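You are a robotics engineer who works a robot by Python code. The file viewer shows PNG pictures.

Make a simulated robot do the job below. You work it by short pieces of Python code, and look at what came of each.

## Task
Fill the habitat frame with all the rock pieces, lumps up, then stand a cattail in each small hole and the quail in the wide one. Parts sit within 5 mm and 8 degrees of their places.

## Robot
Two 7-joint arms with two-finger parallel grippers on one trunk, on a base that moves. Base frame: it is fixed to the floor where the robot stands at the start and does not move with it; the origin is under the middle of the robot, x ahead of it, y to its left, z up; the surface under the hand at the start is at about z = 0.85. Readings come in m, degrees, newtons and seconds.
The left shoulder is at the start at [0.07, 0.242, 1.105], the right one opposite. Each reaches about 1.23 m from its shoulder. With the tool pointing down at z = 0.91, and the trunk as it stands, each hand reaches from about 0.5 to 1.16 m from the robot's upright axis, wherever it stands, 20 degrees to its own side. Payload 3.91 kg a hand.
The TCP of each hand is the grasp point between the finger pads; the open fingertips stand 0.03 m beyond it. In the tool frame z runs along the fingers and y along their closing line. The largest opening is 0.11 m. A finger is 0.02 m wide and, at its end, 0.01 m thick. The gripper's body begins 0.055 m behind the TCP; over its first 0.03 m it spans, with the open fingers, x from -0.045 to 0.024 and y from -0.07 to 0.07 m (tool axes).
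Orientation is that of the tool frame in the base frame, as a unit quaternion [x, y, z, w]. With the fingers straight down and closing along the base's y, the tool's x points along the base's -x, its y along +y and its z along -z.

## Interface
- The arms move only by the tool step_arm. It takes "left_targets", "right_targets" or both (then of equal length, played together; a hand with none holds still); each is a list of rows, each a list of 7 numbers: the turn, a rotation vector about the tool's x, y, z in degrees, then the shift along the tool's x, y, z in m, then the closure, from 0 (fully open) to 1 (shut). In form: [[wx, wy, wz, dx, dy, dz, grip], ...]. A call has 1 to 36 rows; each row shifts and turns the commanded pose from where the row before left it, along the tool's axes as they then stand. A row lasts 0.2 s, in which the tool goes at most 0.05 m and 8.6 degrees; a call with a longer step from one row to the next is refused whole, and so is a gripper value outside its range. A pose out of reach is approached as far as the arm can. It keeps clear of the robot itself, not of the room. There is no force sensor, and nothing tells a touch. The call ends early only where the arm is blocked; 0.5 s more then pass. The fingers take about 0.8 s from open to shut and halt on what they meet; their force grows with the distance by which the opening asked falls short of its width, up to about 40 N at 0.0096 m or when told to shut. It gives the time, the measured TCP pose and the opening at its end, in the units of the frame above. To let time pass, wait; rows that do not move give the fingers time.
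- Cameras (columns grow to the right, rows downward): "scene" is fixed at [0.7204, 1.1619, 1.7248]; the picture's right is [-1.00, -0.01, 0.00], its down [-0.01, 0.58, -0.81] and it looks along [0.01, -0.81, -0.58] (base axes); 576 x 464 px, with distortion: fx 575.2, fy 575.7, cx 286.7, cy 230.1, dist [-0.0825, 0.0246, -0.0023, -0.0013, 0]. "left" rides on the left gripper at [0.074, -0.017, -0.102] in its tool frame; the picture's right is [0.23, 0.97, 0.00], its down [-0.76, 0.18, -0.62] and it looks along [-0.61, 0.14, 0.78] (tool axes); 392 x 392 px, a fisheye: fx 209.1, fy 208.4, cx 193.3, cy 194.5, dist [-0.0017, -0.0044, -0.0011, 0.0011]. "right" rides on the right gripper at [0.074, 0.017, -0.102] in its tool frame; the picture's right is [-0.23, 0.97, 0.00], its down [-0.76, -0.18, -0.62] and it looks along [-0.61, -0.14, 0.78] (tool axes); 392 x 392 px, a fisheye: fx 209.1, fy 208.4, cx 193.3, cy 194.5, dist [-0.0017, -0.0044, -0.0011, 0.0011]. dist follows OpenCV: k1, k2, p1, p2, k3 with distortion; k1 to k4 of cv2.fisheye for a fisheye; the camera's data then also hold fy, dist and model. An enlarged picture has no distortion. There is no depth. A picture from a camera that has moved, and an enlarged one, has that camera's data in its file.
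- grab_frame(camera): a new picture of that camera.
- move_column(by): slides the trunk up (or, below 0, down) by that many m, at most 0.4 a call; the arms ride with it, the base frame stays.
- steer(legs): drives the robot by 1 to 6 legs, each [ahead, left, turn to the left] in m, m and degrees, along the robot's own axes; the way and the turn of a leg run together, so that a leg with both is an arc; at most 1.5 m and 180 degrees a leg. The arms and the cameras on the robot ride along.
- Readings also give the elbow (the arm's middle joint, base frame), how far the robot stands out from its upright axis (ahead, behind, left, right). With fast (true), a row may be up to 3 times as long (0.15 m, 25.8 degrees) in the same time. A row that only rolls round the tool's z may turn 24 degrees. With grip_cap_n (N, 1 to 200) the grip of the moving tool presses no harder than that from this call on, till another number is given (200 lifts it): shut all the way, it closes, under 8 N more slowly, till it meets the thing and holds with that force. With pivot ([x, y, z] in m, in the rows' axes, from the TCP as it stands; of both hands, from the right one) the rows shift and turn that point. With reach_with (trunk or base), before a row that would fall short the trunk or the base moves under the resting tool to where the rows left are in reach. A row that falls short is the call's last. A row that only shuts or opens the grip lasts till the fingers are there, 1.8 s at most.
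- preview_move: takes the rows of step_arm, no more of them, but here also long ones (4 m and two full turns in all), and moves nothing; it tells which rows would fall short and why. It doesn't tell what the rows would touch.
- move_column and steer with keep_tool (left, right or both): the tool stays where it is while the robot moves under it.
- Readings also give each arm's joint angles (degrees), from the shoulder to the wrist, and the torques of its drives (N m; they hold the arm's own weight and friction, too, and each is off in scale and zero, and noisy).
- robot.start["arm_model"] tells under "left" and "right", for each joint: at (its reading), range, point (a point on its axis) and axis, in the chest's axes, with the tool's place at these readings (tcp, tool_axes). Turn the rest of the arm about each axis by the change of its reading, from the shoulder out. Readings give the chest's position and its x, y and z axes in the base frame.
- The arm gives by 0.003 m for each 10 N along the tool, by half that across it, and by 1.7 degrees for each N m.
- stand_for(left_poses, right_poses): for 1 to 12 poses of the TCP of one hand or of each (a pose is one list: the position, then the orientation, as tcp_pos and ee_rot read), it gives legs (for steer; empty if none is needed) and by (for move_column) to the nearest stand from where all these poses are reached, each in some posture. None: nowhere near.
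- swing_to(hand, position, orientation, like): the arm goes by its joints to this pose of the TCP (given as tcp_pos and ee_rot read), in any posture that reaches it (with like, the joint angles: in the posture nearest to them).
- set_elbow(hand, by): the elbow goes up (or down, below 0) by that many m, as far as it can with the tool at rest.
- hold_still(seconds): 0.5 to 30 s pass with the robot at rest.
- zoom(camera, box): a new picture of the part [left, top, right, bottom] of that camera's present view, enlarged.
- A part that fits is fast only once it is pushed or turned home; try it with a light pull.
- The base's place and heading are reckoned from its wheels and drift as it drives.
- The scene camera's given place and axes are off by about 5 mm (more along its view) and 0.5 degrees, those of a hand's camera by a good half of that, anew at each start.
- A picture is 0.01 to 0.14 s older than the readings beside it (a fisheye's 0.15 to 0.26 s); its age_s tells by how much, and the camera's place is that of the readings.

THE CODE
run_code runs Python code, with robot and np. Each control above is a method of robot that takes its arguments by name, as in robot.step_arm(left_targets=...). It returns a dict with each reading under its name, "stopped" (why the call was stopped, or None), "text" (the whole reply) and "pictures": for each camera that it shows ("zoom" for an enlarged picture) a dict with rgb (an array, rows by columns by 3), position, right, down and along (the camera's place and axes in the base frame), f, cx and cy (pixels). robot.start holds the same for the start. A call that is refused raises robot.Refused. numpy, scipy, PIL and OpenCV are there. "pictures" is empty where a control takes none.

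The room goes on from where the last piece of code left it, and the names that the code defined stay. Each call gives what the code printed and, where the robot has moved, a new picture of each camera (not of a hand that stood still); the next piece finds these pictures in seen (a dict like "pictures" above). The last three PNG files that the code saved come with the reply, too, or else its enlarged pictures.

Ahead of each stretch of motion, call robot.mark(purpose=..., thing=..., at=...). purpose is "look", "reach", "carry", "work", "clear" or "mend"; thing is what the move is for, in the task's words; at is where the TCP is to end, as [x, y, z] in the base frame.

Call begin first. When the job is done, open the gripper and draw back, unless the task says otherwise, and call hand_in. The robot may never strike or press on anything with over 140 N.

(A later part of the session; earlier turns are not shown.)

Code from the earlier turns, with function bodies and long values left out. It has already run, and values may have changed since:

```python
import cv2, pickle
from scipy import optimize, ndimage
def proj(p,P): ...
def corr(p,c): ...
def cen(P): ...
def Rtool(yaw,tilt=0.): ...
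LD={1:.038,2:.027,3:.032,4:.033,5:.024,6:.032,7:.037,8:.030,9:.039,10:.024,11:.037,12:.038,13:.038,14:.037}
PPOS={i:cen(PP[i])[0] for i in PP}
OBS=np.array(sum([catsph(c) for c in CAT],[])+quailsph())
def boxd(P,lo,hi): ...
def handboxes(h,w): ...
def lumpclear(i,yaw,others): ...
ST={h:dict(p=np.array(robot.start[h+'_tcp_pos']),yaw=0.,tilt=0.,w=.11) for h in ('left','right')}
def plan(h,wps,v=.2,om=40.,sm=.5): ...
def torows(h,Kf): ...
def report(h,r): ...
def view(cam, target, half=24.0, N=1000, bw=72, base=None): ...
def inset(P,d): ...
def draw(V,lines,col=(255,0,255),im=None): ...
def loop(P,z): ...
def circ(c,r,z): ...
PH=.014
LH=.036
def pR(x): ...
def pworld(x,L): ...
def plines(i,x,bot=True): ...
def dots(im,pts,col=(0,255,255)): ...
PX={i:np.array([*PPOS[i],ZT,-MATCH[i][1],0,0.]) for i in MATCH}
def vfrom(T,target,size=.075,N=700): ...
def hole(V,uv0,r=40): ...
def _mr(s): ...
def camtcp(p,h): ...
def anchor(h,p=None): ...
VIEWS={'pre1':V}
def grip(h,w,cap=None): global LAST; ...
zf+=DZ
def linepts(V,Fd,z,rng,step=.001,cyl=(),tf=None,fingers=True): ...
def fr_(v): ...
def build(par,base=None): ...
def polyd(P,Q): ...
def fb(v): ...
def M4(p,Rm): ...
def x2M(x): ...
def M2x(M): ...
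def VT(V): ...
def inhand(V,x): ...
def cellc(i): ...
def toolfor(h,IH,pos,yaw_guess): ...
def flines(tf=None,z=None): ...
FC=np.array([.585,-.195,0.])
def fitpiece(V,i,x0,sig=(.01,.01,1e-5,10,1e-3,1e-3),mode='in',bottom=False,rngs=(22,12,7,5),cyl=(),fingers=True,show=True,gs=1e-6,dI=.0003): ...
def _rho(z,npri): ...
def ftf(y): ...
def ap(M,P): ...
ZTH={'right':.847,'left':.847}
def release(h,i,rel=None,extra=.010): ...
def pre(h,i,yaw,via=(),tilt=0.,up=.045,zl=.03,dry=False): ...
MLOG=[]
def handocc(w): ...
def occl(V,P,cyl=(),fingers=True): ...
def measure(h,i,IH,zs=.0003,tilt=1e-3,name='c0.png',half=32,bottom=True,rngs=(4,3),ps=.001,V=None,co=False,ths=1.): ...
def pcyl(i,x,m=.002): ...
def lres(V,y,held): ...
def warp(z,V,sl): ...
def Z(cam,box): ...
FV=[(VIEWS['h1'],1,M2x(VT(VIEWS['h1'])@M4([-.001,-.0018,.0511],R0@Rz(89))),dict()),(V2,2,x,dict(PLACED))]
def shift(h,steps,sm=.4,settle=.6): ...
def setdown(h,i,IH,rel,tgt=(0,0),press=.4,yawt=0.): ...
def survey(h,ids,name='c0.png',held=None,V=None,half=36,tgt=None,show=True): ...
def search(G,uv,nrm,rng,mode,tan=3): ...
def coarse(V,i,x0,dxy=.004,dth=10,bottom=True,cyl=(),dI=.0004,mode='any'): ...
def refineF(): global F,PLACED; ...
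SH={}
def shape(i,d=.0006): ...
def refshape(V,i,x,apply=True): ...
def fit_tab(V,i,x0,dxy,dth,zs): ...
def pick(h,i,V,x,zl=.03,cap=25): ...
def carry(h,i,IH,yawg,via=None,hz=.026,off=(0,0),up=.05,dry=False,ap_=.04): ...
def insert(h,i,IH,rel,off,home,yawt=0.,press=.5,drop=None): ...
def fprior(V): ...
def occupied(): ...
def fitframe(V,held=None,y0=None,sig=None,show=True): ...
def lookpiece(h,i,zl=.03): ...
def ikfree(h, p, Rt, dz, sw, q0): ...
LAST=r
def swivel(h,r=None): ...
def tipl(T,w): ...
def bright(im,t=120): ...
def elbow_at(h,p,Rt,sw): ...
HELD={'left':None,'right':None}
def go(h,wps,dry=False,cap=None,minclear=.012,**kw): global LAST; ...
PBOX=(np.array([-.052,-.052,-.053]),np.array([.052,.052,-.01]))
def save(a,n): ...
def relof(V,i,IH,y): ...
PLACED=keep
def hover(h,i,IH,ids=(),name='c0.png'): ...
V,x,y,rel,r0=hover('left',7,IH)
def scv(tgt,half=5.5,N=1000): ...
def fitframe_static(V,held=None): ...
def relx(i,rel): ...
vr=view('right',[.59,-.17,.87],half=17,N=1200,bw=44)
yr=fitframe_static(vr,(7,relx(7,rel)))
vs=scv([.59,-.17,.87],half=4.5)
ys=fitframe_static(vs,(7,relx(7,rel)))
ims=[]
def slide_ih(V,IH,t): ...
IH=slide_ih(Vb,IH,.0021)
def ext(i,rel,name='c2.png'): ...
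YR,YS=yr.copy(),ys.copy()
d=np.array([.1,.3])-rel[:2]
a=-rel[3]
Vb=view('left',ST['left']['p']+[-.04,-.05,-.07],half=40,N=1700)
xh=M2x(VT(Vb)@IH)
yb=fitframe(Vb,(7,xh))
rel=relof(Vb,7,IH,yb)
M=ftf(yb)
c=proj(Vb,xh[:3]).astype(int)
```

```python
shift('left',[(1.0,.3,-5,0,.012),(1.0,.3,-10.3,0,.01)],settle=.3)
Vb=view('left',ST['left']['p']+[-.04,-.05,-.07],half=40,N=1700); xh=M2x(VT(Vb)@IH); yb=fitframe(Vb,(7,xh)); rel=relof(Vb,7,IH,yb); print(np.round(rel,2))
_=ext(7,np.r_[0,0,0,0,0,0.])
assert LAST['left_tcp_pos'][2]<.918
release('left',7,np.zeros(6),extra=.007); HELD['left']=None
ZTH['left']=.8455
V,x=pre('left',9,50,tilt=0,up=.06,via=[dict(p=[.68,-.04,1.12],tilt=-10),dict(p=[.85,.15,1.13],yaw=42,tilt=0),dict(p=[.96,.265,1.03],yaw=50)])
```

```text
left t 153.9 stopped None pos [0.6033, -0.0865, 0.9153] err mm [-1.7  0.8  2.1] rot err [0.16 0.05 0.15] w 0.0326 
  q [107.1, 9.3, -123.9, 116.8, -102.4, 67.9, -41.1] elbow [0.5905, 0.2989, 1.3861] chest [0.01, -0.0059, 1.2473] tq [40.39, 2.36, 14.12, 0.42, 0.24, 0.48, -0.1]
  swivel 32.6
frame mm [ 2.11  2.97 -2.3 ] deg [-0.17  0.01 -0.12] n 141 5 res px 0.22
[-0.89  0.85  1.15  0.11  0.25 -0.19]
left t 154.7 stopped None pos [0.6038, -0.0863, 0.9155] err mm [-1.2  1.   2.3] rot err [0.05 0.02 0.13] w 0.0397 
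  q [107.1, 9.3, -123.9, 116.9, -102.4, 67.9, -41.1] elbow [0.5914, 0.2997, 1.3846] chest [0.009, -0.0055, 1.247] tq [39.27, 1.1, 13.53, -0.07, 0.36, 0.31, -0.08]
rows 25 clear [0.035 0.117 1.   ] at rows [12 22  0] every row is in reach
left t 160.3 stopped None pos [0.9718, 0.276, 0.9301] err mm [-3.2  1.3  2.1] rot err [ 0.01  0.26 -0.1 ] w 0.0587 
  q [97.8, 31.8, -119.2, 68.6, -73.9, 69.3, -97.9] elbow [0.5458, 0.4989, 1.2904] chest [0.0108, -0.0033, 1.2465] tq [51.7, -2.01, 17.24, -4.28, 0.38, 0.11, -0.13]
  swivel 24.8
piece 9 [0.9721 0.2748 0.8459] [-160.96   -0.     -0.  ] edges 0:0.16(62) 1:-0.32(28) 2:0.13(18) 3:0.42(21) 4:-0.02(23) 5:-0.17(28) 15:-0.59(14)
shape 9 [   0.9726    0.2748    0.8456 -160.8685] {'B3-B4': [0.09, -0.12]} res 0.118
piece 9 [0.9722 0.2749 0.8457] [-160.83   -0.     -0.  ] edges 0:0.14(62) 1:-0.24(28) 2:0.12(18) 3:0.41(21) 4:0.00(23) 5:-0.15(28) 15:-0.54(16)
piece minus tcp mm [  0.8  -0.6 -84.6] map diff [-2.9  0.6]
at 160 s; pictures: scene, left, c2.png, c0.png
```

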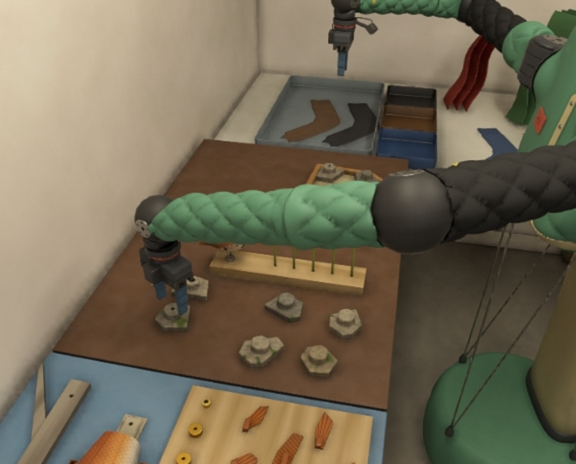

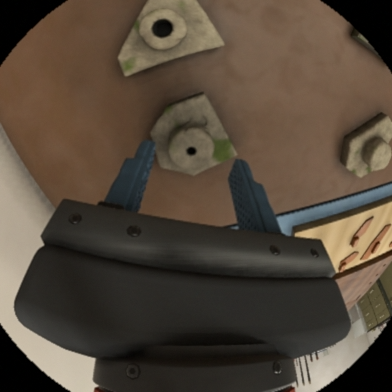

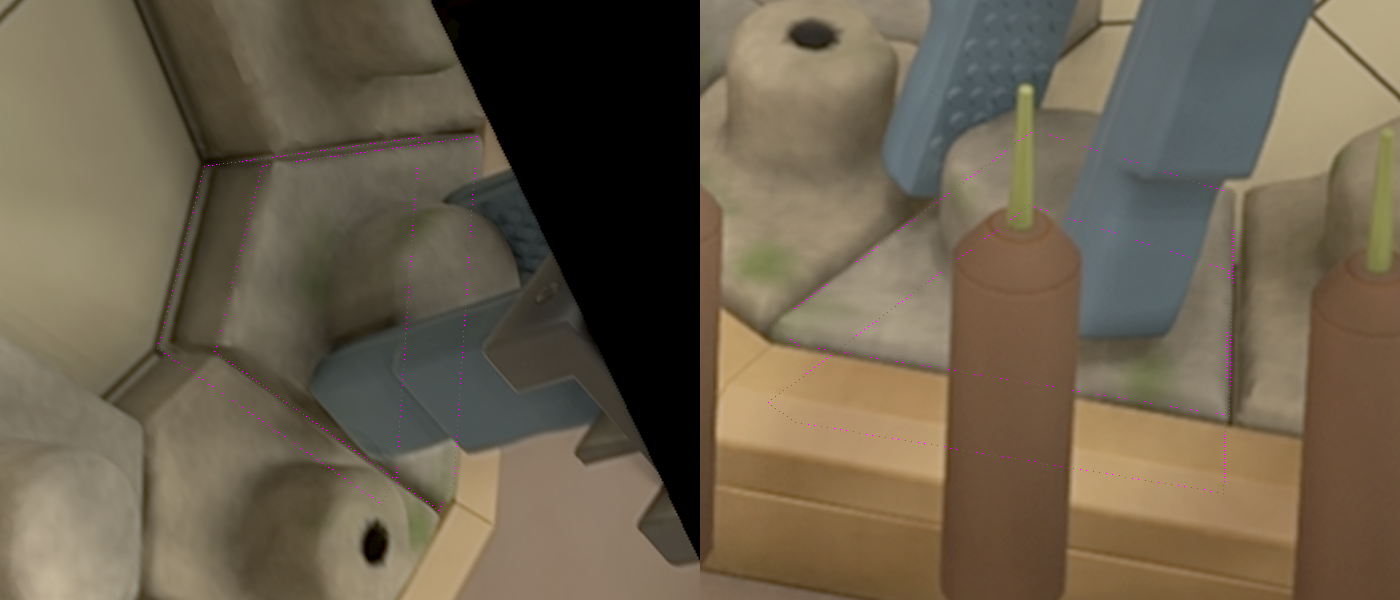

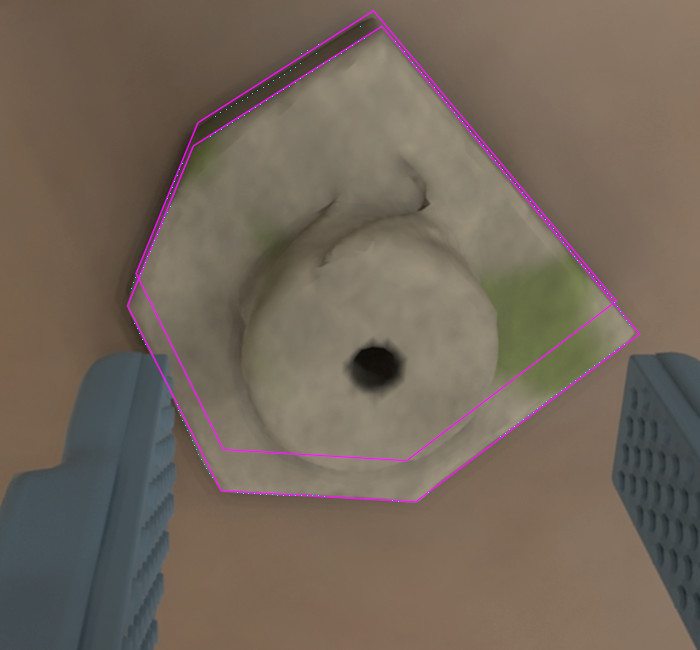

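```python
def hover(h,i,IH,name='c0.png',toward=None,chk=True,bottom=True):
    c=ST[h]['p']-[0,0,.06]; t=np.r_[FC[:2],c[2]] if toward is None else np.r_[toward,c[2]]; d=t-c; c=c+d/np.linalg.norm(d)*min(.035,np.linalg.norm(d))
    V=view(h,c,half=38,N=1650); xh=M2x(VT(V)@IH); y=fitframe(V,(i,xh)); rel=relof(V,i,IH,y); M=ftf(y)
    if chk:
        x=fitpiece(V,i,xh,sig=(.0005,.0005,.0002,.5,1e-3,1e-3),mode='any',bottom=bottom,rngs=(4,3)); print('refit minus grip',np.round((x-xh)[:4]*[1000,1000,1000,1],2))
    print('REL',np.round(rel,2),'tcp(map)-aim',np.round(((np.linalg.inv(M)@VT(V))[:3,3]-ST[h]['p'])*1000,2)); MLOG.append((h,i,dict(ST[h]),None,y,rel))
    im=draw(V,plines(i,xh,bottom),im=draw(V,flines(lambda P:ap(M,P)),(0,255,0))); c=proj(V,xh[:3])
    save(cv2.getRectSubPix(im,(900,720),(float(c[0]),float(c[1]-30))),name); return V,y,rel
IH=pick('left',9,V,x); HELD['left']=PBOX
carry('left',9,IH,211,via=[dict(p=[.93,.21,1.10],yaw=85),dict(p=[.80,-.03,1.11],yaw=150),dict(p=[.67,-.22,1.04],yaw=203)],hz=.022)
V,y,rel=hover('left',9,IH)
_=ext(9,rel)
```

```text
left t 161.6 stopped None pos [0.9745, 0.2753, 0.8991] err mm [-1.6  1.   1.1] rot err [ 0.01  0.26 -0.1 ] w 0.0587 
  q [95.5, 30.9, -119.0, 66.9, -74.4, 67.9, -98.4] elbow [0.5523, 0.4933, 1.2744] chest [0.011, -0.0033, 1.2465] tq [53.36, -1.92, 16.95, -3.69, 0.32, 0.06, -0.02]
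  swivel 25.5
piece 9 [0.9732 0.275  0.8437] [-160.77   -0.     -0.  ] edges 0:-0.02(51) 1:0.30(0) 2:-0.26(10) 3:0.03(16) 4:-0.04(20) 5:0.17(28) 15:-0.35(26)
left t 163.0 stopped None pos [0.9747, 0.2756, 0.8999] err mm [-1.4  1.3  1.9] rot err [ 0.05 -0.1   0.05] w 0.0375 
  q [95.6, 31.0, -119.1, 67.2, -74.8, 67.6, -97.8] elbow [0.5514, 0.4944, 1.2773] chest [0.0107, -0.0033, 1.2465] tq [51.75, -2.58, 16.31, -3.77, 0.29, 0.12, 0.01]
piece 9 [0.9747 0.2754 0.8459] [-1.6089e+02  7.0000e-02 -4.3000e-01] edges 0:0.00(62) 2:-0.24(7) 3:0.15(2) 4:0.07(23) 5:0.15(28) 15:-0.27(27)
z [0.8991 0.898  0.899  0.8999 0.8999] in hand [ 0.35  0.86 54.04]
rows 34 clear [0.074 0.116 0.025] at rows [11  0 11] every row is in reach
left t 169.9 stopped None pos [0.6366, -0.2536, 0.9397] err mm [-0.7  2.6  1.2] rot err [0.   0.   0.04] w 0.0375 
  q [113.1, -6.8, -126.6, 96.3, -66.3, 50.9, 118.1] elbow [0.5678, 0.1489, 1.4389] chest [0.01, -0.0074, 1.247] tq [44.24, 6.64, 15.72, -5.44, 0.36, 0.1, 0.0]
  swivel 44.7
frame mm [-0.67 -0.64 -4.24] deg [ 0.25 -0.1   0.07] n 188 5 res px 0.06
piece 9 [ 0.6376 -0.2552  0.8856] [0.03 0.19 0.26] edges 0:-0.00(62) 2:-0.18(8) 3:0.10(2) 4:0.01(23) 5:-0.00(28) 15:-0.13(28)
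refit minus grip [ 0.17  0.1  -0.06  0.01]
REL [-0.    2.16 26.61 -0.06 -0.05  0.36] tcp(map)-aim [-0.01  2.37  5.6 ]
at 170 s; pictures: scene, left, c1.png, c0.png, c2.png
```

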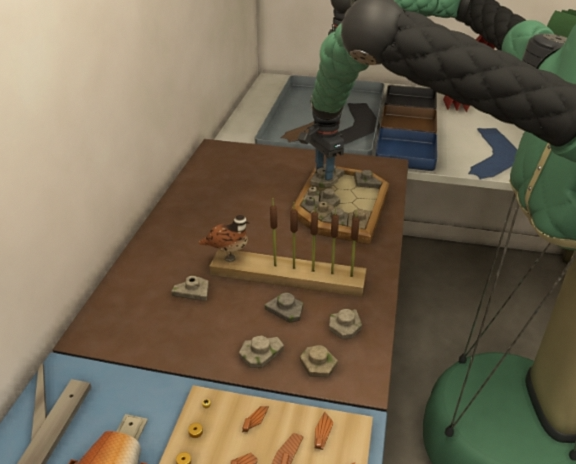

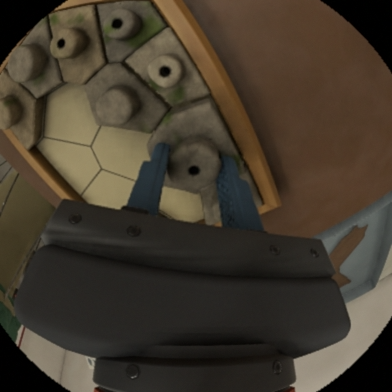

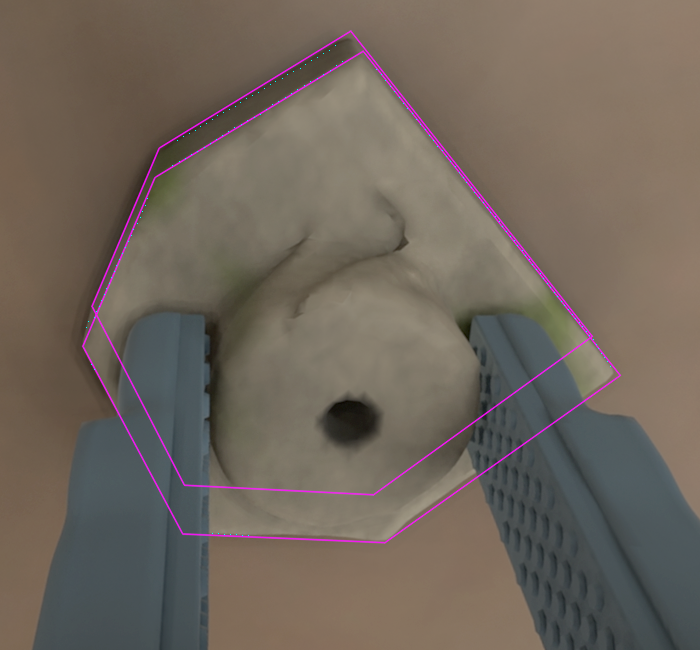

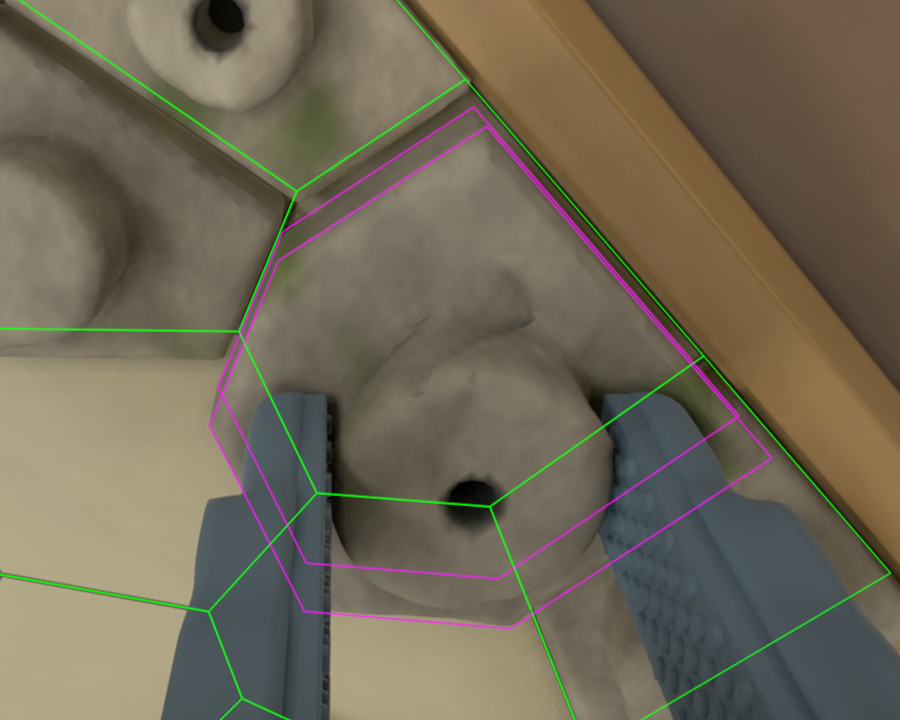

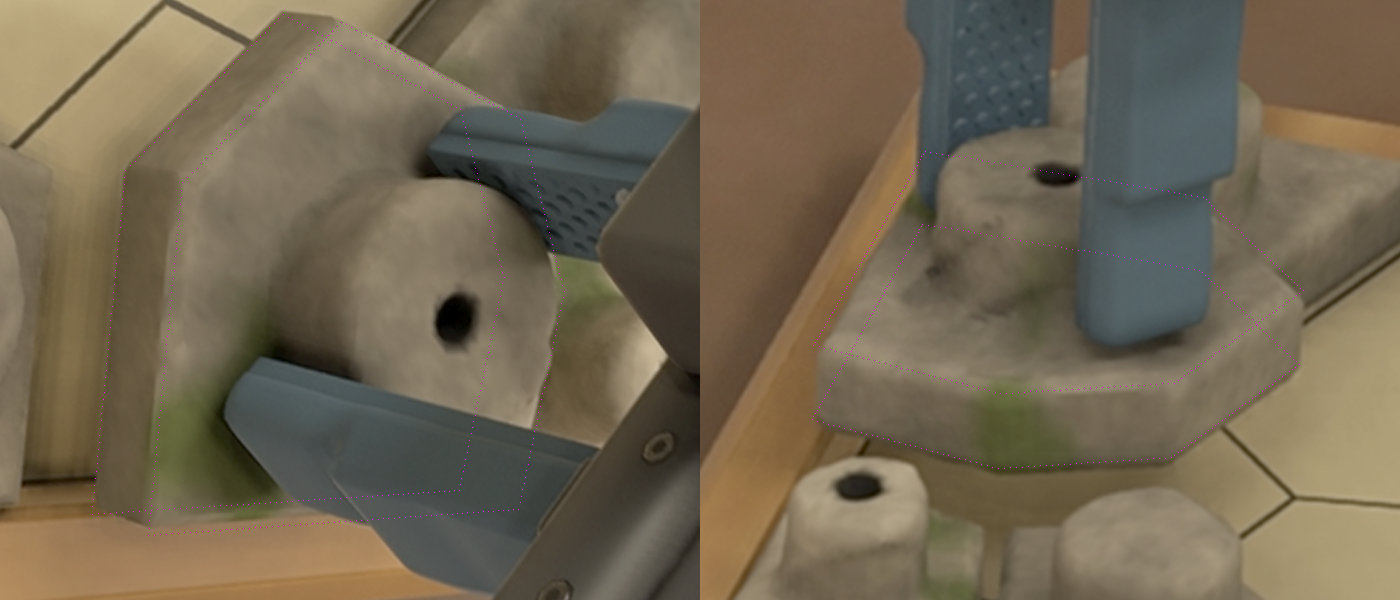

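```python
def edgepts(V,i,x,cyl,hand=None,dI=.0004):
    Q=shape(i); E=np.roll(Q,-1,0)-Q; Ln=np.linalg.norm(E,axis=1); No=-np.sign(cen(Q)[1])*np.c_[-E[:,1],E[:,0]]/Ln[:,None]; L=[];Nl=[];B=[]; fc=[]
    for k in range(len(Q)):
        t=np.arange(.002,Ln[k]-.002,.001)/Ln[k]; pts=Q[k]+t[:,None]*E[k]; v=V['position']-pworld(x,np.r_[Q[k]+E[k]/2,0]); face=(pR(x)@np.r_[No[k],0])@v/np.linalg.norm(v); fc.append(face)
        for z in ([PH,0] if face>.1 else [PH]):
            ins=dI if z==0 else .0003 if face<-.3 else -.0002 if face>.3 else 0
            L+=[np.r_[p-No[k]*ins,z] for p in pts]; Nl+=[np.r_[E[k]/Ln[k],0]]*len(pts); B+=[(z==0) or face<.1]*len(pts)
    for k in range(len(Q)):
        if fc[k]*fc[k-1]<0 and min(abs(fc[k]),abs(fc[k-1]))>.1:
            q=inset(Q,.0004)[k] if len(inset(Q,.0004))==len(Q) else Q[k]
            for z in np.arange(.003,.0115,.001): L.append(np.r_[q,z]); Nl.append([0,0,1.]); B.append(True)
    L,Nl,B=map(np.array,(L,Nl,B)); P=pworld(x,L); c=pworld(x,[0,0,LH*.8]); ok=~occl(V,P,[(c[0],c[1],LD[i]/2+.002,x[2]+LH+.001)]+list(cyl),fingers=False)
    d=V['position']-P; d/=np.linalg.norm(d,axis=1)[:,None]; S=P[:,None]+d[:,None]*np.r_[np.arange(.001,.12,.001),np.arange(.12,.45,.003)][None,:,None]
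    if hand:
        T=M4(np.array(LAST[hand+'_tcp_pos']),Rtool(ST[hand]['yaw'],ST[hand]['tilt'])); Lh=(S-T[:3,3])@T[:3,:3]
        for b in handocc(LAST[hand+'_width'])+handboxes(hand,.03)[5:]: ok&=~(boxd(Lh,b[0],b[1])<.003).any(1)
    if V['cam']=='scene':
        for o in OBS[:-7:1]: ok&=~(np.linalg.norm(S[:,120:]-o[:3],axis=-1)<o[3]+.004).any(1)
    return L[ok],Nl[ok],B[ok]
def extfit(i,rel,views,hand='left',sig=(.0015,.0015,.002,.3),rngs=(6,4,3)):
    r=np.array(rel,float); r0=r.copy(); Gs=[np.log(v['rgb'].astype(np.float32)+8) for v,_ in views]
    for rng in rngs:
        D=[]
        for (v,yy),G in zip(views,Gs):
            M=ftf(yy); x=M2x(M@x2M(relx(i,r))); cyl=[c for j,xj in PLACED.items() if j!=i for c in pcyl(j,M2x(M@x2M(xj)),0)]
            L,El,B=edgepts(v,i,x,cyl,hand)
            if len(L)<5: continue
            uv=proj(v,pworld(x,L)); tg=proj(v,pworld(x,L+El*.001))-uv; tg/=np.linalg.norm(tg,axis=1)[:,None]; nr=np.c_[-tg[:,1],tg[:,0]]; nr*=np.sign(((uv-proj(v,pworld(x,[0,0,PH])))*nr).sum(1))[:,None]
            m,g=search(G,uv,nr,rng,'in'); m2,g2=search(G,uv,nr,rng,'any'); m[B]=m2[B]; g[B]=g2[B]/1.7; k=(g>.012)&(v['rgb'][uv[:,1].astype(int),uv[:,0].astype(int)].sum(1)>30); D.append((v,M,L[k],m[k],nr[k],np.clip(g[k]/.04,0,1)))
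        def f(p):
            X=x2M(relx(i,np.r_[p,r[4:]])); return np.concatenate([((proj(v,ap(M@X,L))-m)*nr).sum(1)*w/2 for v,M,L,m,nr,w in D]+[(p-r0[:4])/(np.array(sig)*[1000,1000,1000,1])])
        s=optimize.least_squares(f,r[:4],loss=lambda z:_rho(z,4)); r[:4]=s.x
    print('side views',np.round(r[:4],2),'n',[len(d[2]) for d in D],'res px %.2f'%(2*np.median(np.abs(s.fun)))); return r
def sideviews(held=None):
    vr=view('right',[.59,-.2,.87],half=19,N=1300,bw=44); yr=fitframe(vr,held,y0=YR,sig=np.array([.0005,.0005,.0005,.05,.05,.1]),show=False)
    vs=scv([.59,-.2,.87],half=5,N=1100); ys=fitframe(vs,held,y0=YS,sig=np.array([.0005,.0005,.0002,.02,.02,.1]),show=False); return [(vr,yr),(vs,ys)]
def showext(i,rel,views,name='c2.png',k=1.5):
    ims=[]
    for v,yy in views:
        M=ftf(yy); xx=M2x(M@x2M(relx(i,rel))); c=proj(v,xx[:3]+[0,0,.01]); v2=dict(v)
        im=cv2.warpAffine(v['rgb'],np.array([[k,0,300-k*c[0]],[0,k,280-k*c[1]]]),(600,560),flags=cv2.INTER_CUBIC); v2['f']*=k; v2['cx']=k*(v['cx']-c[0])+300; v2['cy']=k*(v['cy']-c[1])+280
        for L in plines(i,xx):
            for a,b in zip(L,L[1:]):
                for q in proj(v2,np.linspace(a,b,int(np.linalg.norm(b-a)/.0015)+2)): cv2.circle(im,(int(q[0]*16),int(q[1]*16)),12,(255,0,255),-1,cv2.LINE_AA,4)
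        ims.append(im)
    save(np.hstack(ims),name)
SV=sideviews((9,relx(9,rel))); print([np.round(y*[1000,1000,1000,1,1,1],2) for _,y in SV])
r2=extfit(9,rel,SV); extfit(9,rel,SV[:1]); extfit(9,rel,SV[1:]); showext(9,r2,SV)
```

```text
[array([-0.13, -0.37, -1.52, -0.05,  0.29,  0.24]), array([-0.24,  0.55, -0.05, -0.  , -0.02, -0.01])]
side views [-0.59  2.54 25.33 -0.08] n [214, 237] res px 0.73
side views [-0.71  2.34 25.65 -0.16] n [213] res px 0.76
side views [-0.58  1.79 24.87  0.07] n [234] res px 0.66
at 170 s; pictures: c2.png
```

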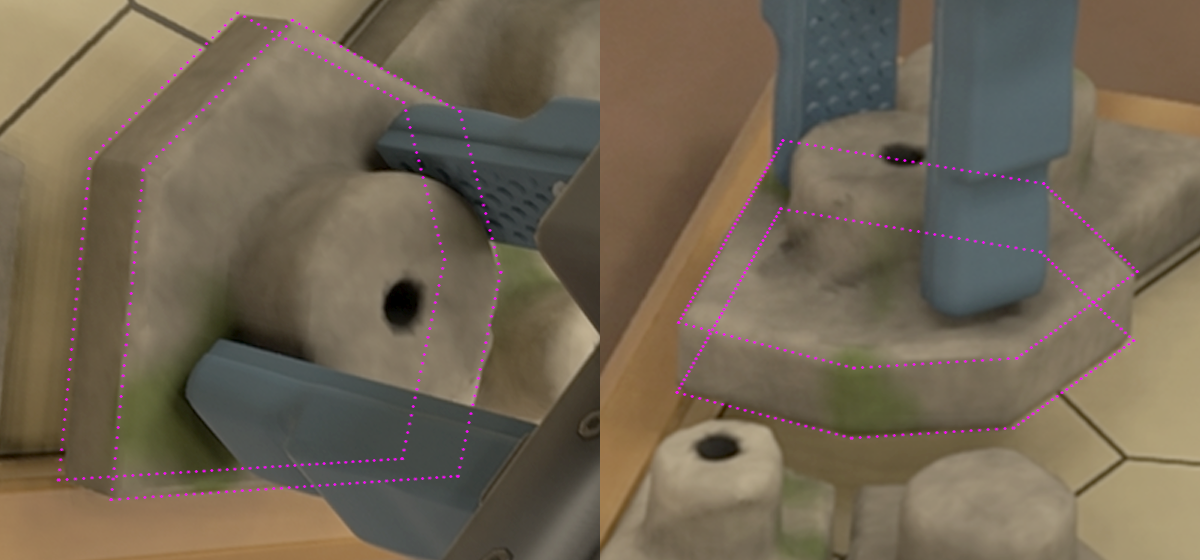

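```python
def step_to(h,i,rel,tgt,z,yawt=0.,v=.012,first=None,settle=.6):
    d=np.array(tgt)-rel[:2]; a=yawt-rel[3]; dz=z-rel[2]
    shift(h,([(*d,first,a,v*.7)] if first is not None else [])+[(*d,dz,a,v)],settle=settle); return np.r_[tgt,z,yawt,0,0]
def both(h,i,IH,guess,bias,hv=True):
    V,y,rel=hover(h,i,IH,chk=False); g=rel.copy(); g[:3]+=bias; g[4:]=0
    SV=sideviews((i,relx(i,g))); r2=extfit(i,g,SV,hand=h); showext(i,r2,SV); return V,rel,r2
rel[4:]=0; bias=r2[:3]-rel[:3]; est=np.r_[-.5,2.4,25.2,-.07,0,0]
g=step_to('left',9,est,(-.3,-.2),17)
V,rel,r2=both('left',9,IH,g,bias)
```

```text
left t 171.8 stopped None pos [0.6366, -0.2581, 0.9309] err mm [-0.9  0.7  0.6] rot err [ 0.    0.   -0.03] w 0.0375 
  q [112.4, -7.4, -127.0, 95.6, -66.6, 50.6, 118.2] elbow [0.5687, 0.1452, 1.4283] chest [0.0097, -0.0076, 1.247] tq [43.6, 7.25, 15.37, -6.34, 0.34, 0.2, -0.06]
  swivel 44.0
frame mm [-2.22  0.33 -2.61] deg [ 0.22 -0.12  0.08] n 191 5 res px 0.06
REL [ 0.4  -1.96 16.81 -0.08  0.02  0.39] tcp(map)-aim [0.22 0.79 4.  ]
side views [-0.11 -1.86 16.21  0.11] n [200, 208] res px 0.72
at 172 s; pictures: scene, left, c0.png, c2.png
```

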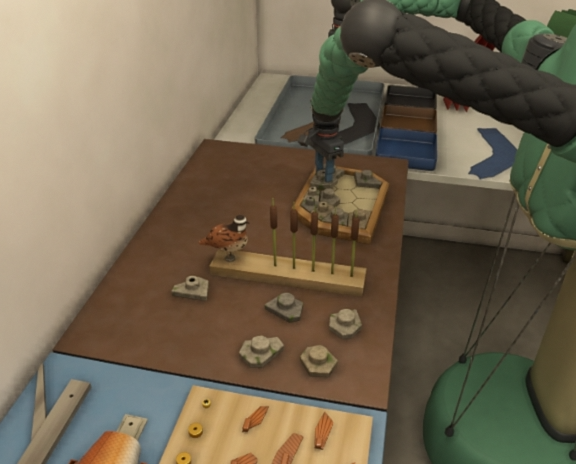

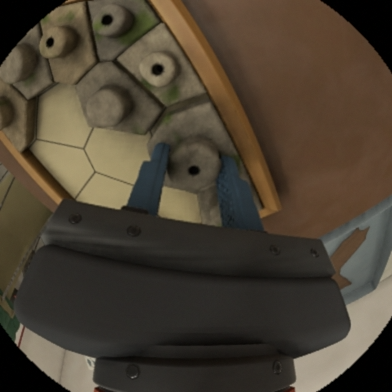

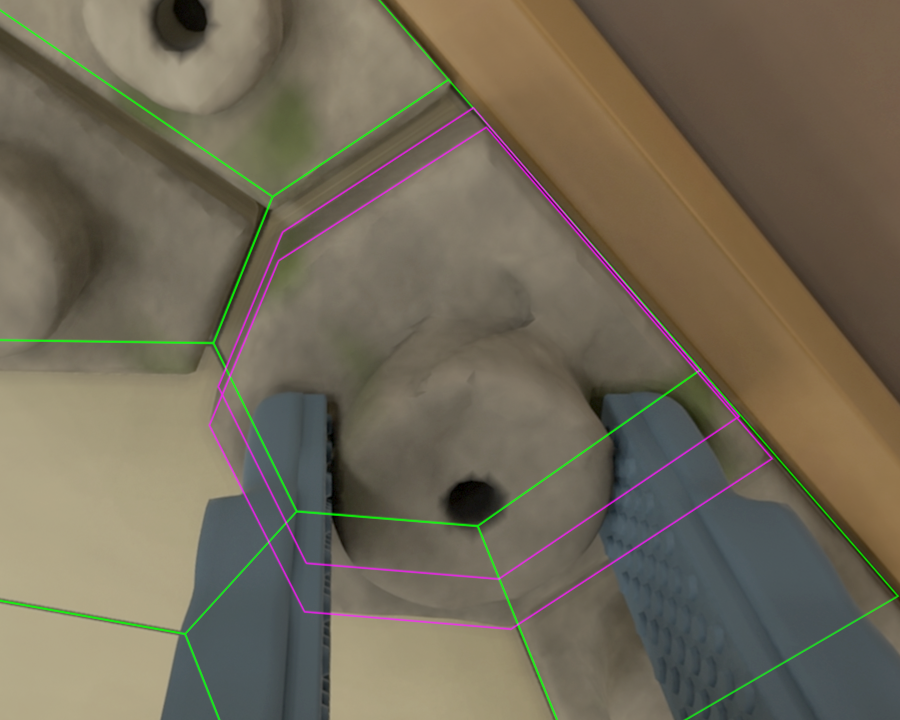

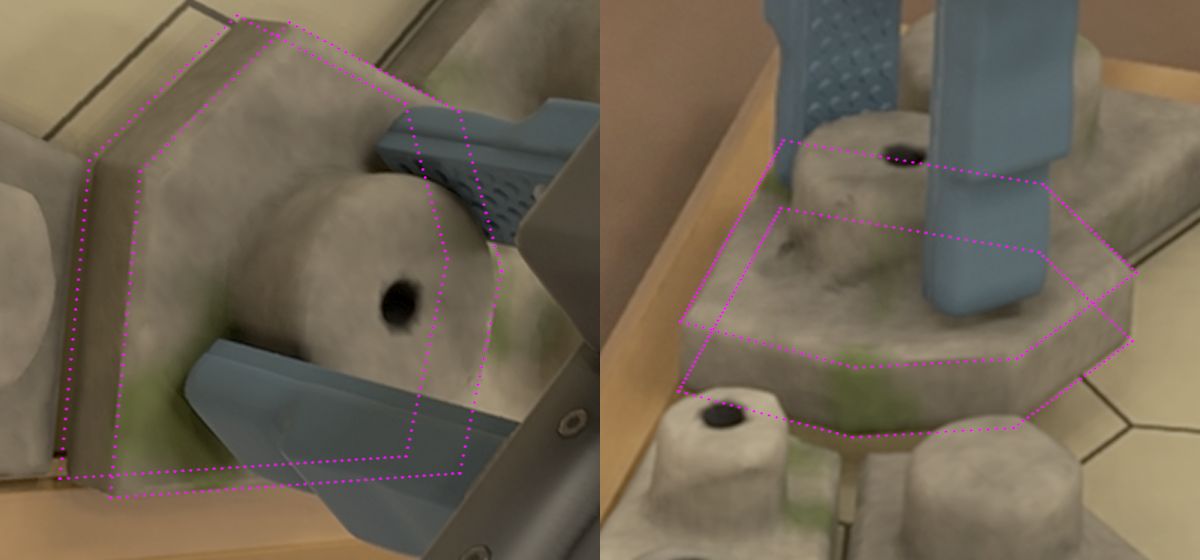

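```python
shift('left',[(-.1,1.35,-.5,0,.003),(-.1,1.35,-5.7,0,.007)],settle=.4)
V,rel,r2=both('left',9,IH,g,np.array([-.5,.1,-.7]))
```

```text
left t 174.1 stopped None pos [0.636, -0.2575, 0.9254] err mm [-1.4 -0.   0.8] rot err [ 0.    0.   -0.03] w 0.0375 
  q [112.1, -7.5, -127.4, 95.7, -67.0, 50.2, 118.5] elbow [0.5741, 0.1425, 1.4249] chest [0.0097, -0.0076, 1.247] tq [43.79, 6.9, 15.73, -5.97, 0.39, 0.25, -0.07]
  swivel 43.9
frame mm [-2.94 -1.17 -3.59] deg [ 0.26 -0.12  0.06] n 188 5 res px 0.06
REL [-1.000e-02  1.800e-01  1.103e+01 -4.000e-02 -8.000e-02  4.500e-01] tcp(map)-aim [-0.04  1.67  3.93]
side views [-0.86  0.12 10.64  0.46] n [159, 175] res px 0.69
at 174 s; pictures: scene, left, c0.png, c2.png
```

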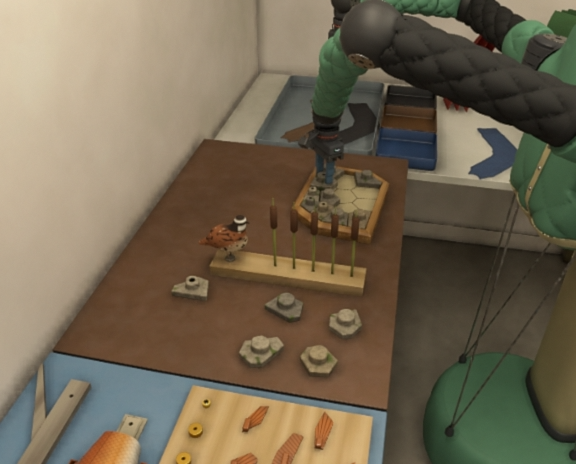

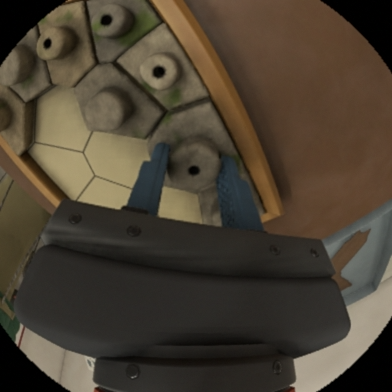

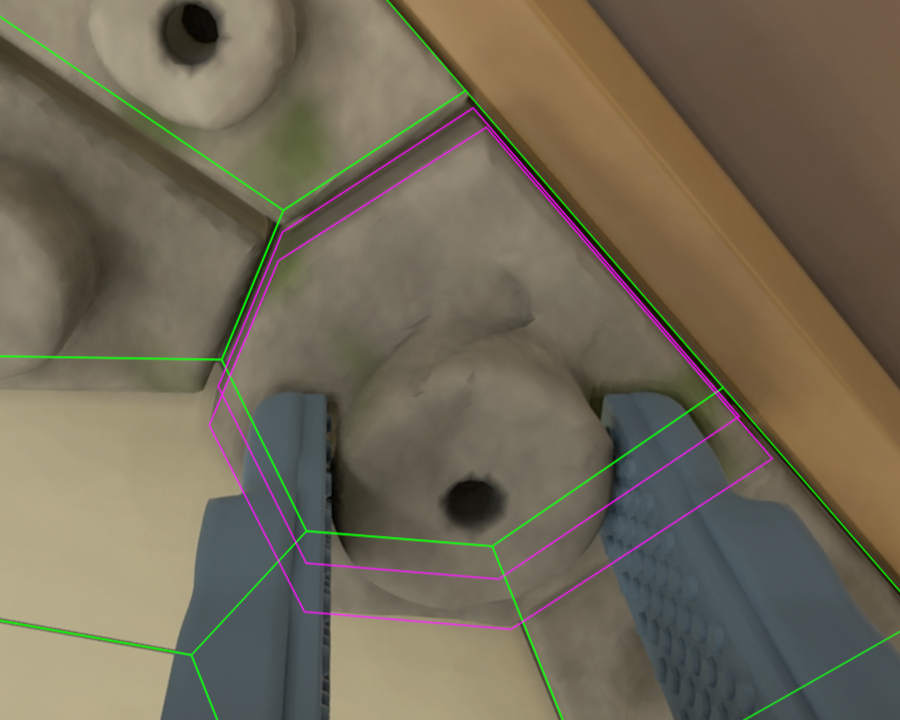

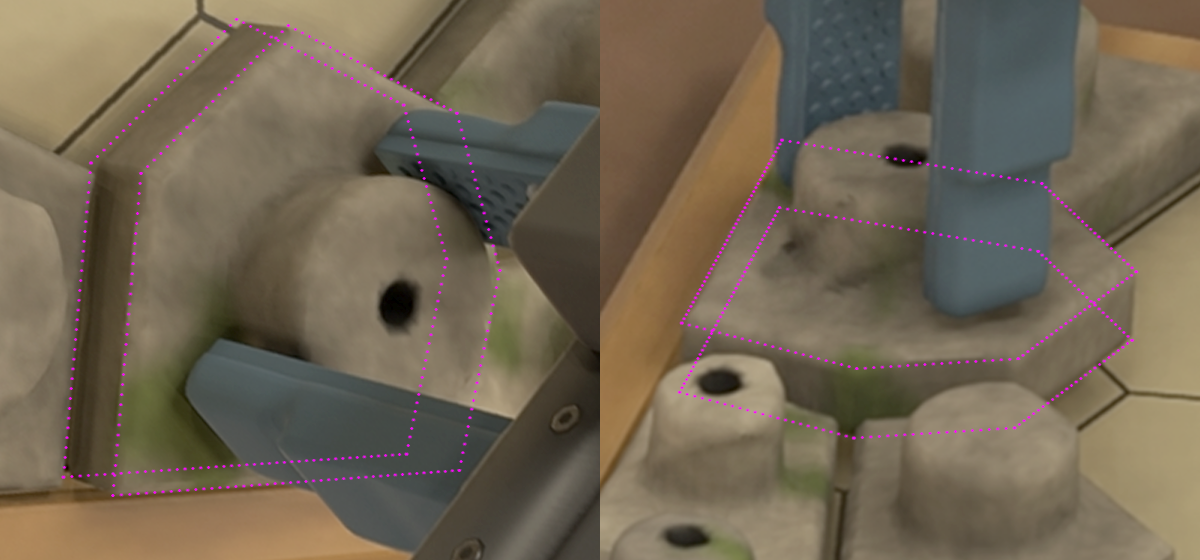

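```python
def finish(h,i,IH,dxy,dz,zpick,extra=.008):
    shift(h,[(*dxy,dz+1.5,0,.015),(*dxy,dz,0,.006)],settle=.3)
    V,y,rel=hover(h,i,IH,chk=False,bottom=False,name='c2.png'); z=np.mean([LAST[h+'_tcp_pos'][2],VT(V)[2,3]]); print('height over floor by readings mm',round((z-zpick-.0155)*1000,1))
    assert z-zpick-.0155<.0018
    release(h,i,np.r_[rel[:2],0,rel[3]],extra=extra); HELD[h]=None
finish('left',9,IH,(1.2,-.5),-11.0,.8994)
V,x=pre('left',13,115,up=.06,via=[dict(p=[.68,-.08,1.14],yaw=180),dict(p=[.75,.22,1.14],yaw=135),dict(p=[.78,.35,1.04],yaw=115)])
```

```text
left t 175.8 stopped None pos [0.6363, -0.2574, 0.9171] err mm [-2.3  0.6  3.5] rot err [-0.03  0.11 -0.14] w 0.0375 
  q [111.2, -7.7, -127.8, 95.0, -67.2, 50.0, 118.2] elbow [0.5745, 0.1439, 1.4226] chest [0.0096, -0.0068, 1.2485] tq [43.07, 7.14, 14.05, -6.8, 0.13, -0.12, -0.13]
  swivel 44.0
frame mm [-1.62 -0.21 -2.54] deg [ 0.14 -0.12 -0.02] n 177 5 res px 0.06
REL [ 1.14 -0.74  1.26 -0.03 -0.05  0.68] tcp(map)-aim [0.12 1.22 5.16]
height over floor by readings mm 1.7
left t 176.6 stopped None pos [0.6388, -0.2576, 0.9134] err mm [ 0.2  0.4 -0.2] rot err [-0.06  0.22 -0.14] w 0.0456 
  q [111.0, -7.7, -127.8, 94.8, -67.2, 50.0, 118.1] elbow [0.5742, 0.1411, 1.4219] chest [0.0099, -0.0077, 1.2483] tq [44.07, 6.18, 14.72, -5.24, 0.3, 0.09, -0.02]
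rows 28 clear [0.046 0.302 1.   ] at rows [15 16  0] every row is in reach
left t 182.5 stopped None pos [0.7812, 0.3676, 0.928] err mm [-2.4  3.  -0. ] rot err [0.06 0.1  0.32] w 0.0574 
  q [104.6, 53.1, -123.7, 100.0, -84.9, 66.8, -21.3] elbow [0.4137, 0.6575, 1.3142] chest [0.0091, -0.0011, 1.2464] tq [39.54, -6.48, 19.43, 0.0, 0.26, 0.0, -0.05]
  swivel 21.6
piece 13 [0.7802 0.3636 0.8457] [-41.21   0.    -0.  ] edges 0:0.09(57) 1:-0.04(0) 2:-0.52(14) 3:0.40(19) 4:0.41(5) 5:-0.22(29) 10:-0.03(14) 15:0.05(29)
shape 13 [  0.7817   0.3638   0.846  -41.6516] {'B6-B7': [0.11, 1.67]} res 0.1
piece 13 [0.7818 0.3637 0.8462] [-41.64   0.    -0.  ] edges 0:0.05(58) 1:-0.33(2) 2:0.08(16) 3:0.20(19) 4:-0.14(16) 5:0.09(29) 10:-0.07(12) 15:0.38(5)
piece minus tcp mm [ -0.5  -3.7 -81.4] map diff [-1.8 -0.4]
at 183 s; pictures: scene, left, c2.png, c0.png
```

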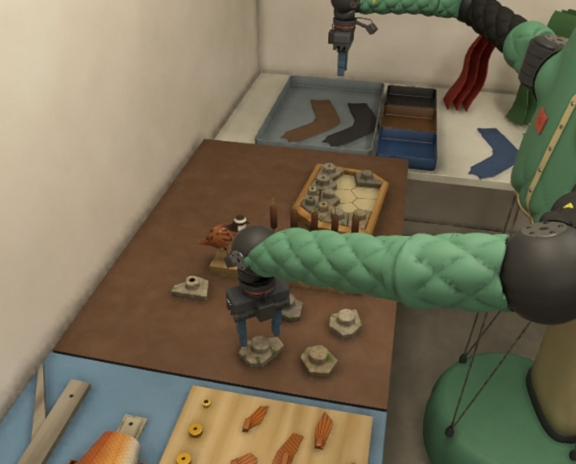

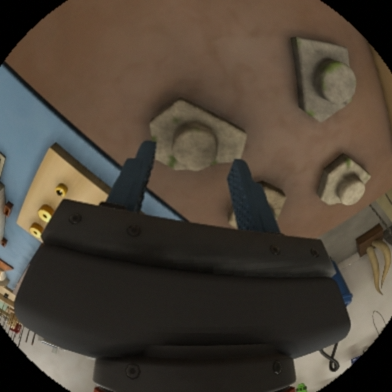

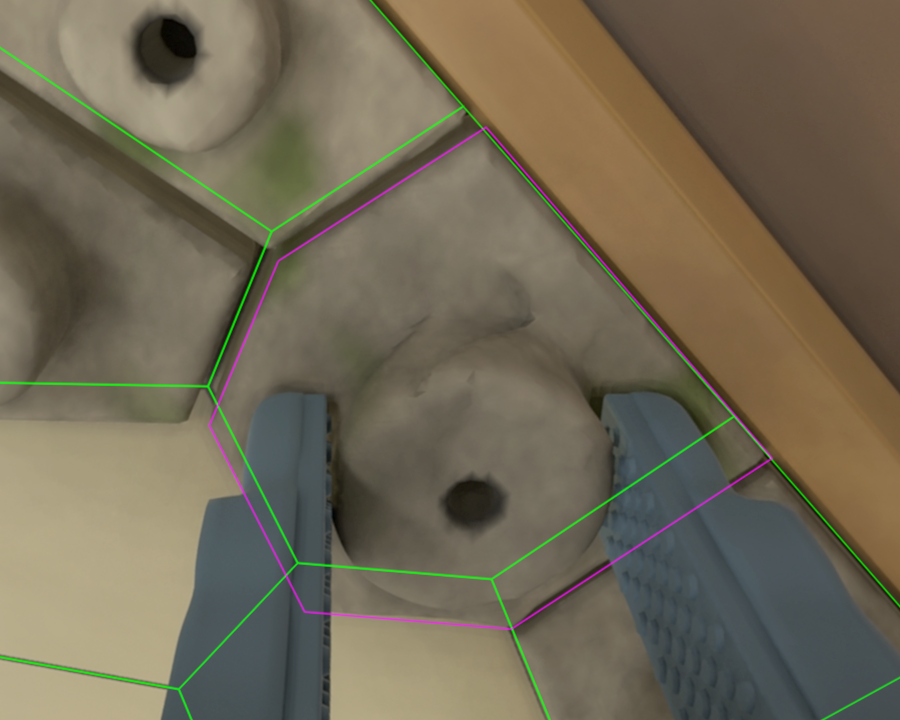

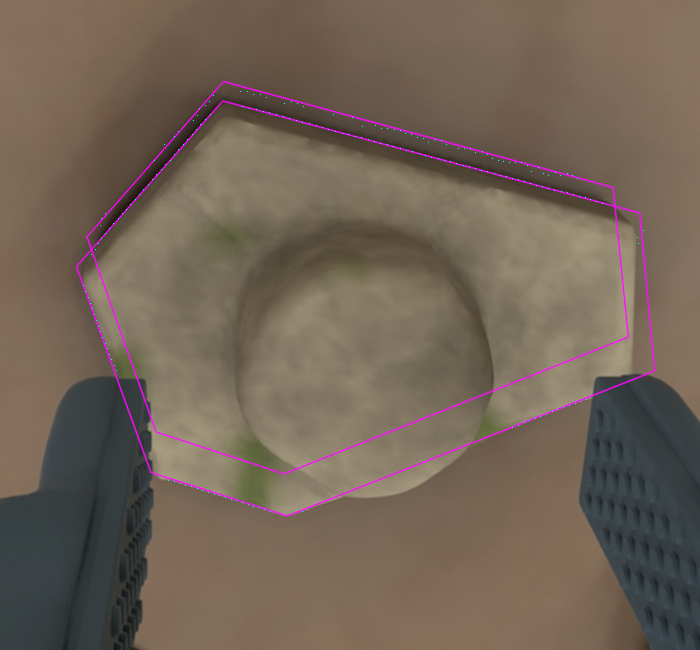

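```python
def search(G,uv,nrm,rng,mode,tan=3):
    s=np.arange(-rng-6,rng+6.01,.5); tg=np.c_[-nrm[:,1],nrm[:,0]]; pr=0
    for k in np.linspace(-tan,tan,5):
        q=(uv+tg*k)[:,None,:]+nrm[:,None,:]*s[None,:,None]
        pr=pr+cv2.remap(G,q[...,0].astype(np.float32),q[...,1].astype(np.float32),cv2.INTER_LINEAR)/5
    if mode=='line': g=ndimage.gaussian_filter1d(pr.mean(-1),5,axis=1,order=2)*25
    else:
        if mode!='tab': pr=np.exp(pr)/np.exp(np.median(G[::20,::20]))*1.3
        dd=ndimage.gaussian_filter1d(pr,2.5 if mode!='tab' else 4,axis=1,order=1)*2
        g={'any':lambda:np.linalg.norm(dd,axis=-1),'in':lambda:-dd.mean(-1),'tab':lambda:(dd[...,0]-dd[...,1])*4}[mode]()
    gw=g*np.exp(-.5*(s/(rng*1.0))**2); gw[:,:12]=-9; gw[:,-12:]=-9; k=gw.argmax(1); n=np.arange(len(k))
    a,b,c=g[n,k-1],g[n,k],g[n,k+1]; den=a-2*b+c; off=np.clip(np.where(den<-1e-9,(a-c)/(2*np.minimum(den,-1e-9)),0),-1,1)
    return uv+nrm*(s[k]+off*.5)[:,None],b
def coarse(V,i,x0,dxy=.004,dth=10,bottom=True,cyl=(),dI=.0004,mode='any'):
    I=cv2.GaussianBlur(V['rgb'].astype(np.float32)+8,(0,0),2.); G=np.dstack([I.mean(-1)/np.median(I)*1.3,cv2.GaussianBlur(np.log(I[...,0]/I[...,1]),(0,0),1.5)]); gx=cv2.Sobel(G,cv2.CV_32F,1,0)/8; gy=cv2.Sobel(G,cv2.CV_32F,0,1)/8
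    Q=shape(i); E=np.roll(Q,-1,0)-Q; Ln=np.linalg.norm(E,axis=1); No=-np.sign(cen(Q)[1])*np.c_[-E[:,1],E[:,0]]/Ln[:,None]; best=[]
    g=np.arange(-dxy,dxy+1e-6,.00025); D=np.array([(a,b,0) for a in g for b in g]); x=np.array(x0[:6],float); L=[];Nl=[];B=[]
    for k in range(len(Q)):
        t=np.arange(.001,Ln[k]-.001,.0015)/Ln[k]; pts=Q[k]+t[:,None]*E[k]
        if not len(t): continue
        v=V['position']-pworld(x,np.r_[pts.mean(0),0]); face=(pR(x)@np.r_[No[k],0])@v/np.linalg.norm(v)
        for z in ([PH,0] if bottom and face>.1 else [PH]):
            L+=[np.r_[p-No[k]*dI*(z==0),z] for p in pts]; Nl+=[np.r_[No[k],0]]*len(pts); B+=[(z==0) or face<.1]*len(pts)
    L,Nl,B=map(np.array,(L,Nl,B)); c=pworld(x,[0,0,LH*.8]); ok=~occl(V,pworld(x,L),[(c[0],c[1],LD[i]/2+.0015,x[2]+LH)]+list(cyl)); L,Nl,B=L[ok],Nl[ok],B[ok]
    if len(L)<8: return x
    for th in np.arange(-dth,dth+.01,.5):
        x=np.array(x0[:6],float); x[3]+=th; P=pworld(x,L)
        uv=proj(V,P); tg=proj(V,pworld(x,L+np.c_[-Nl[:,1],Nl[:,0],Nl[:,2]]*.001))-uv; tg/=np.linalg.norm(tg,axis=1)[:,None]; nr=np.c_[-tg[:,1],tg[:,0]]; nr*=np.sign(((proj(V,pworld(x,L+Nl*.001))-uv)*nr).sum(1))[:,None]
        q=proj(V,P[None]+D[:,None]).astype(np.float32)
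        d=cv2.remap(gx,q[...,0],q[...,1],cv2.INTER_LINEAR)*nr[:,0,None]+cv2.remap(gy,q[...,0],q[...,1],cv2.INTER_LINEAR)*nr[:,1,None]
        sil=np.abs(d[...,0]) if mode=='any' else np.maximum(d[...,1],0)*2+.5*np.maximum(-d[...,0],0)
        sc=np.tanh(np.where(B,sil,np.maximum(-d[...,0],0))/.05).sum(1); k=sc.argmax(); x[:3]+=D[k]; best.append((sc[k],x))
    return max(best,key=lambda b:b[0])[1]
SH.pop(13)
for z in (.8435,.8455):
    x0=PX[13].copy(); x0[2]=z; x=fit_tab(V,13,x0,.007,3,.002)
x=fitpiece(V,13,x,sig=(.003,.003,.003,3,1e-3,1e-3),mode='in',bottom=False,rngs=(8,5,4)); print(VT(V)[2,3]-x[2])
save(dots(draw(V,plines(13,x)),V['pts'])[120:770,100:800],'c0.png')
```

```text
piece 13 [0.7803 0.3669 0.8411] [-41.58  -0.    -0.  ] edges 0:0.07(63) 1:-0.03(23) 2:0.01(18) 3:-0.09(19) 4:0.16(15) 5:-0.26(29) 10:-0.27(8) 15:0.11(29)
piece 13 [0.7813 0.3685 0.8459] [-41.62   0.    -0.  ] edges 0:0.36(48) 1:0.05(20) 2:-0.39(0) 3:-0.38(0) 4:-0.46(0) 5:-0.23(29) 10:-0.24(61) 15:0.23(29)
piece 13 [0.7807 0.3681 0.844 ] [-41.91   0.    -0.  ] edges 0:-0.11(62) 1:-0.01(21) 2:0.58(1) 3:0.65(0) 4:-0.81(0) 5:-0.10(29)
0.08368687100924299
at 183 s; pictures: c0.png
```

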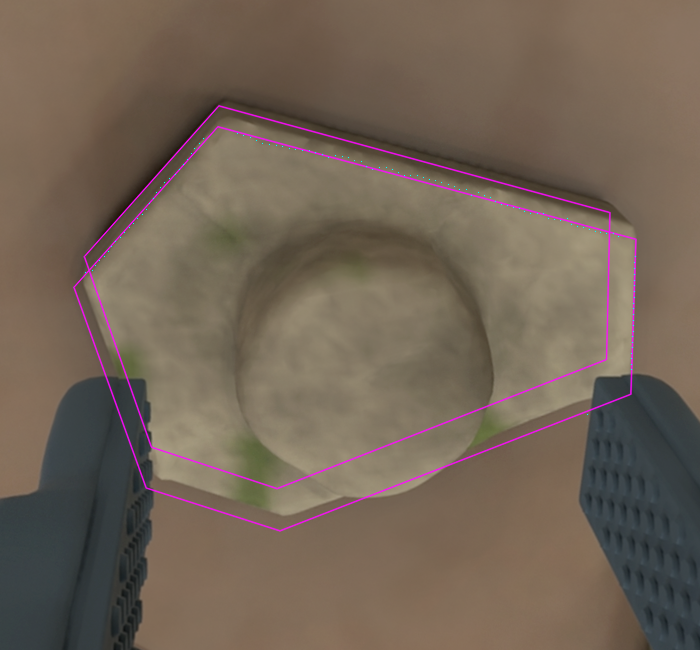

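```python
V1=view('left',np.r_[PPOS[13],.865],half=21,N=900); print(V['position'],V1['position'],np.abs(V1['rgb'].astype(float)-V['rgb']).mean())
x0=PX[13].copy(); x0[2]=.8415; x=fit_tab(V1,13,x0,.007,3,.003)
for j in (11,12):
    Vj=view('left',np.r_[PPOS[j],.865],half=14,N=700); xj=PX[j].copy(); xj[2]=.844; fit_tab(Vj,j,xj,.007,3,.003); print(PX[j][:2])
zs=corr(Z('scene',[215,300,311,377]),'s'); T=M4(np.mean([VT(V)[:3,3],LAST['left_tcp_pos']],0),Rtool(115))
save(cv2.resize(draw(zs,tipl(T,.0574)+plines(13,PX[13])),None,fx=1.6,fy=1.6),'c1.png')
save(dots(draw(V1,plines(13,x)),V1['pts'])[120:770,100:800],'c0.png')
```

```text
[0.83   0.308  1.0295] [0.83   0.308  1.0295] 3.1421724279835392
piece 13 [0.7803 0.3669 0.841 ] [-41.59   0.    -0.  ] edges 0:0.07(63) 1:-0.01(23) 2:0.02(18) 3:-0.06(19) 4:0.16(14) 5:-0.26(29) 10:-0.39(7) 15:0.12(29)
piece 11 [0.731  0.2374 0.8416] [151.25  -0.    -0.  ] edges 0:-0.16(28) 1:0.31(19) 2:0.09(64) 3:0.05(50) 4:0.02(13) 12:-0.13(64)
[0.73426551 0.23555993]
piece 12 [0.6035 0.2847 0.8422] [79.27 -0.    0.  ] edges 0:-0.13(33) 1:0.58(28) 2:0.02(56) 3:0.28(9) 4:-0.07(16) 5:-0.08(16) 10:0.19(33) 11:-0.30(28)
[0.60685636 0.28295601]
at 183 s; pictures: c1.png, c0.png
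```

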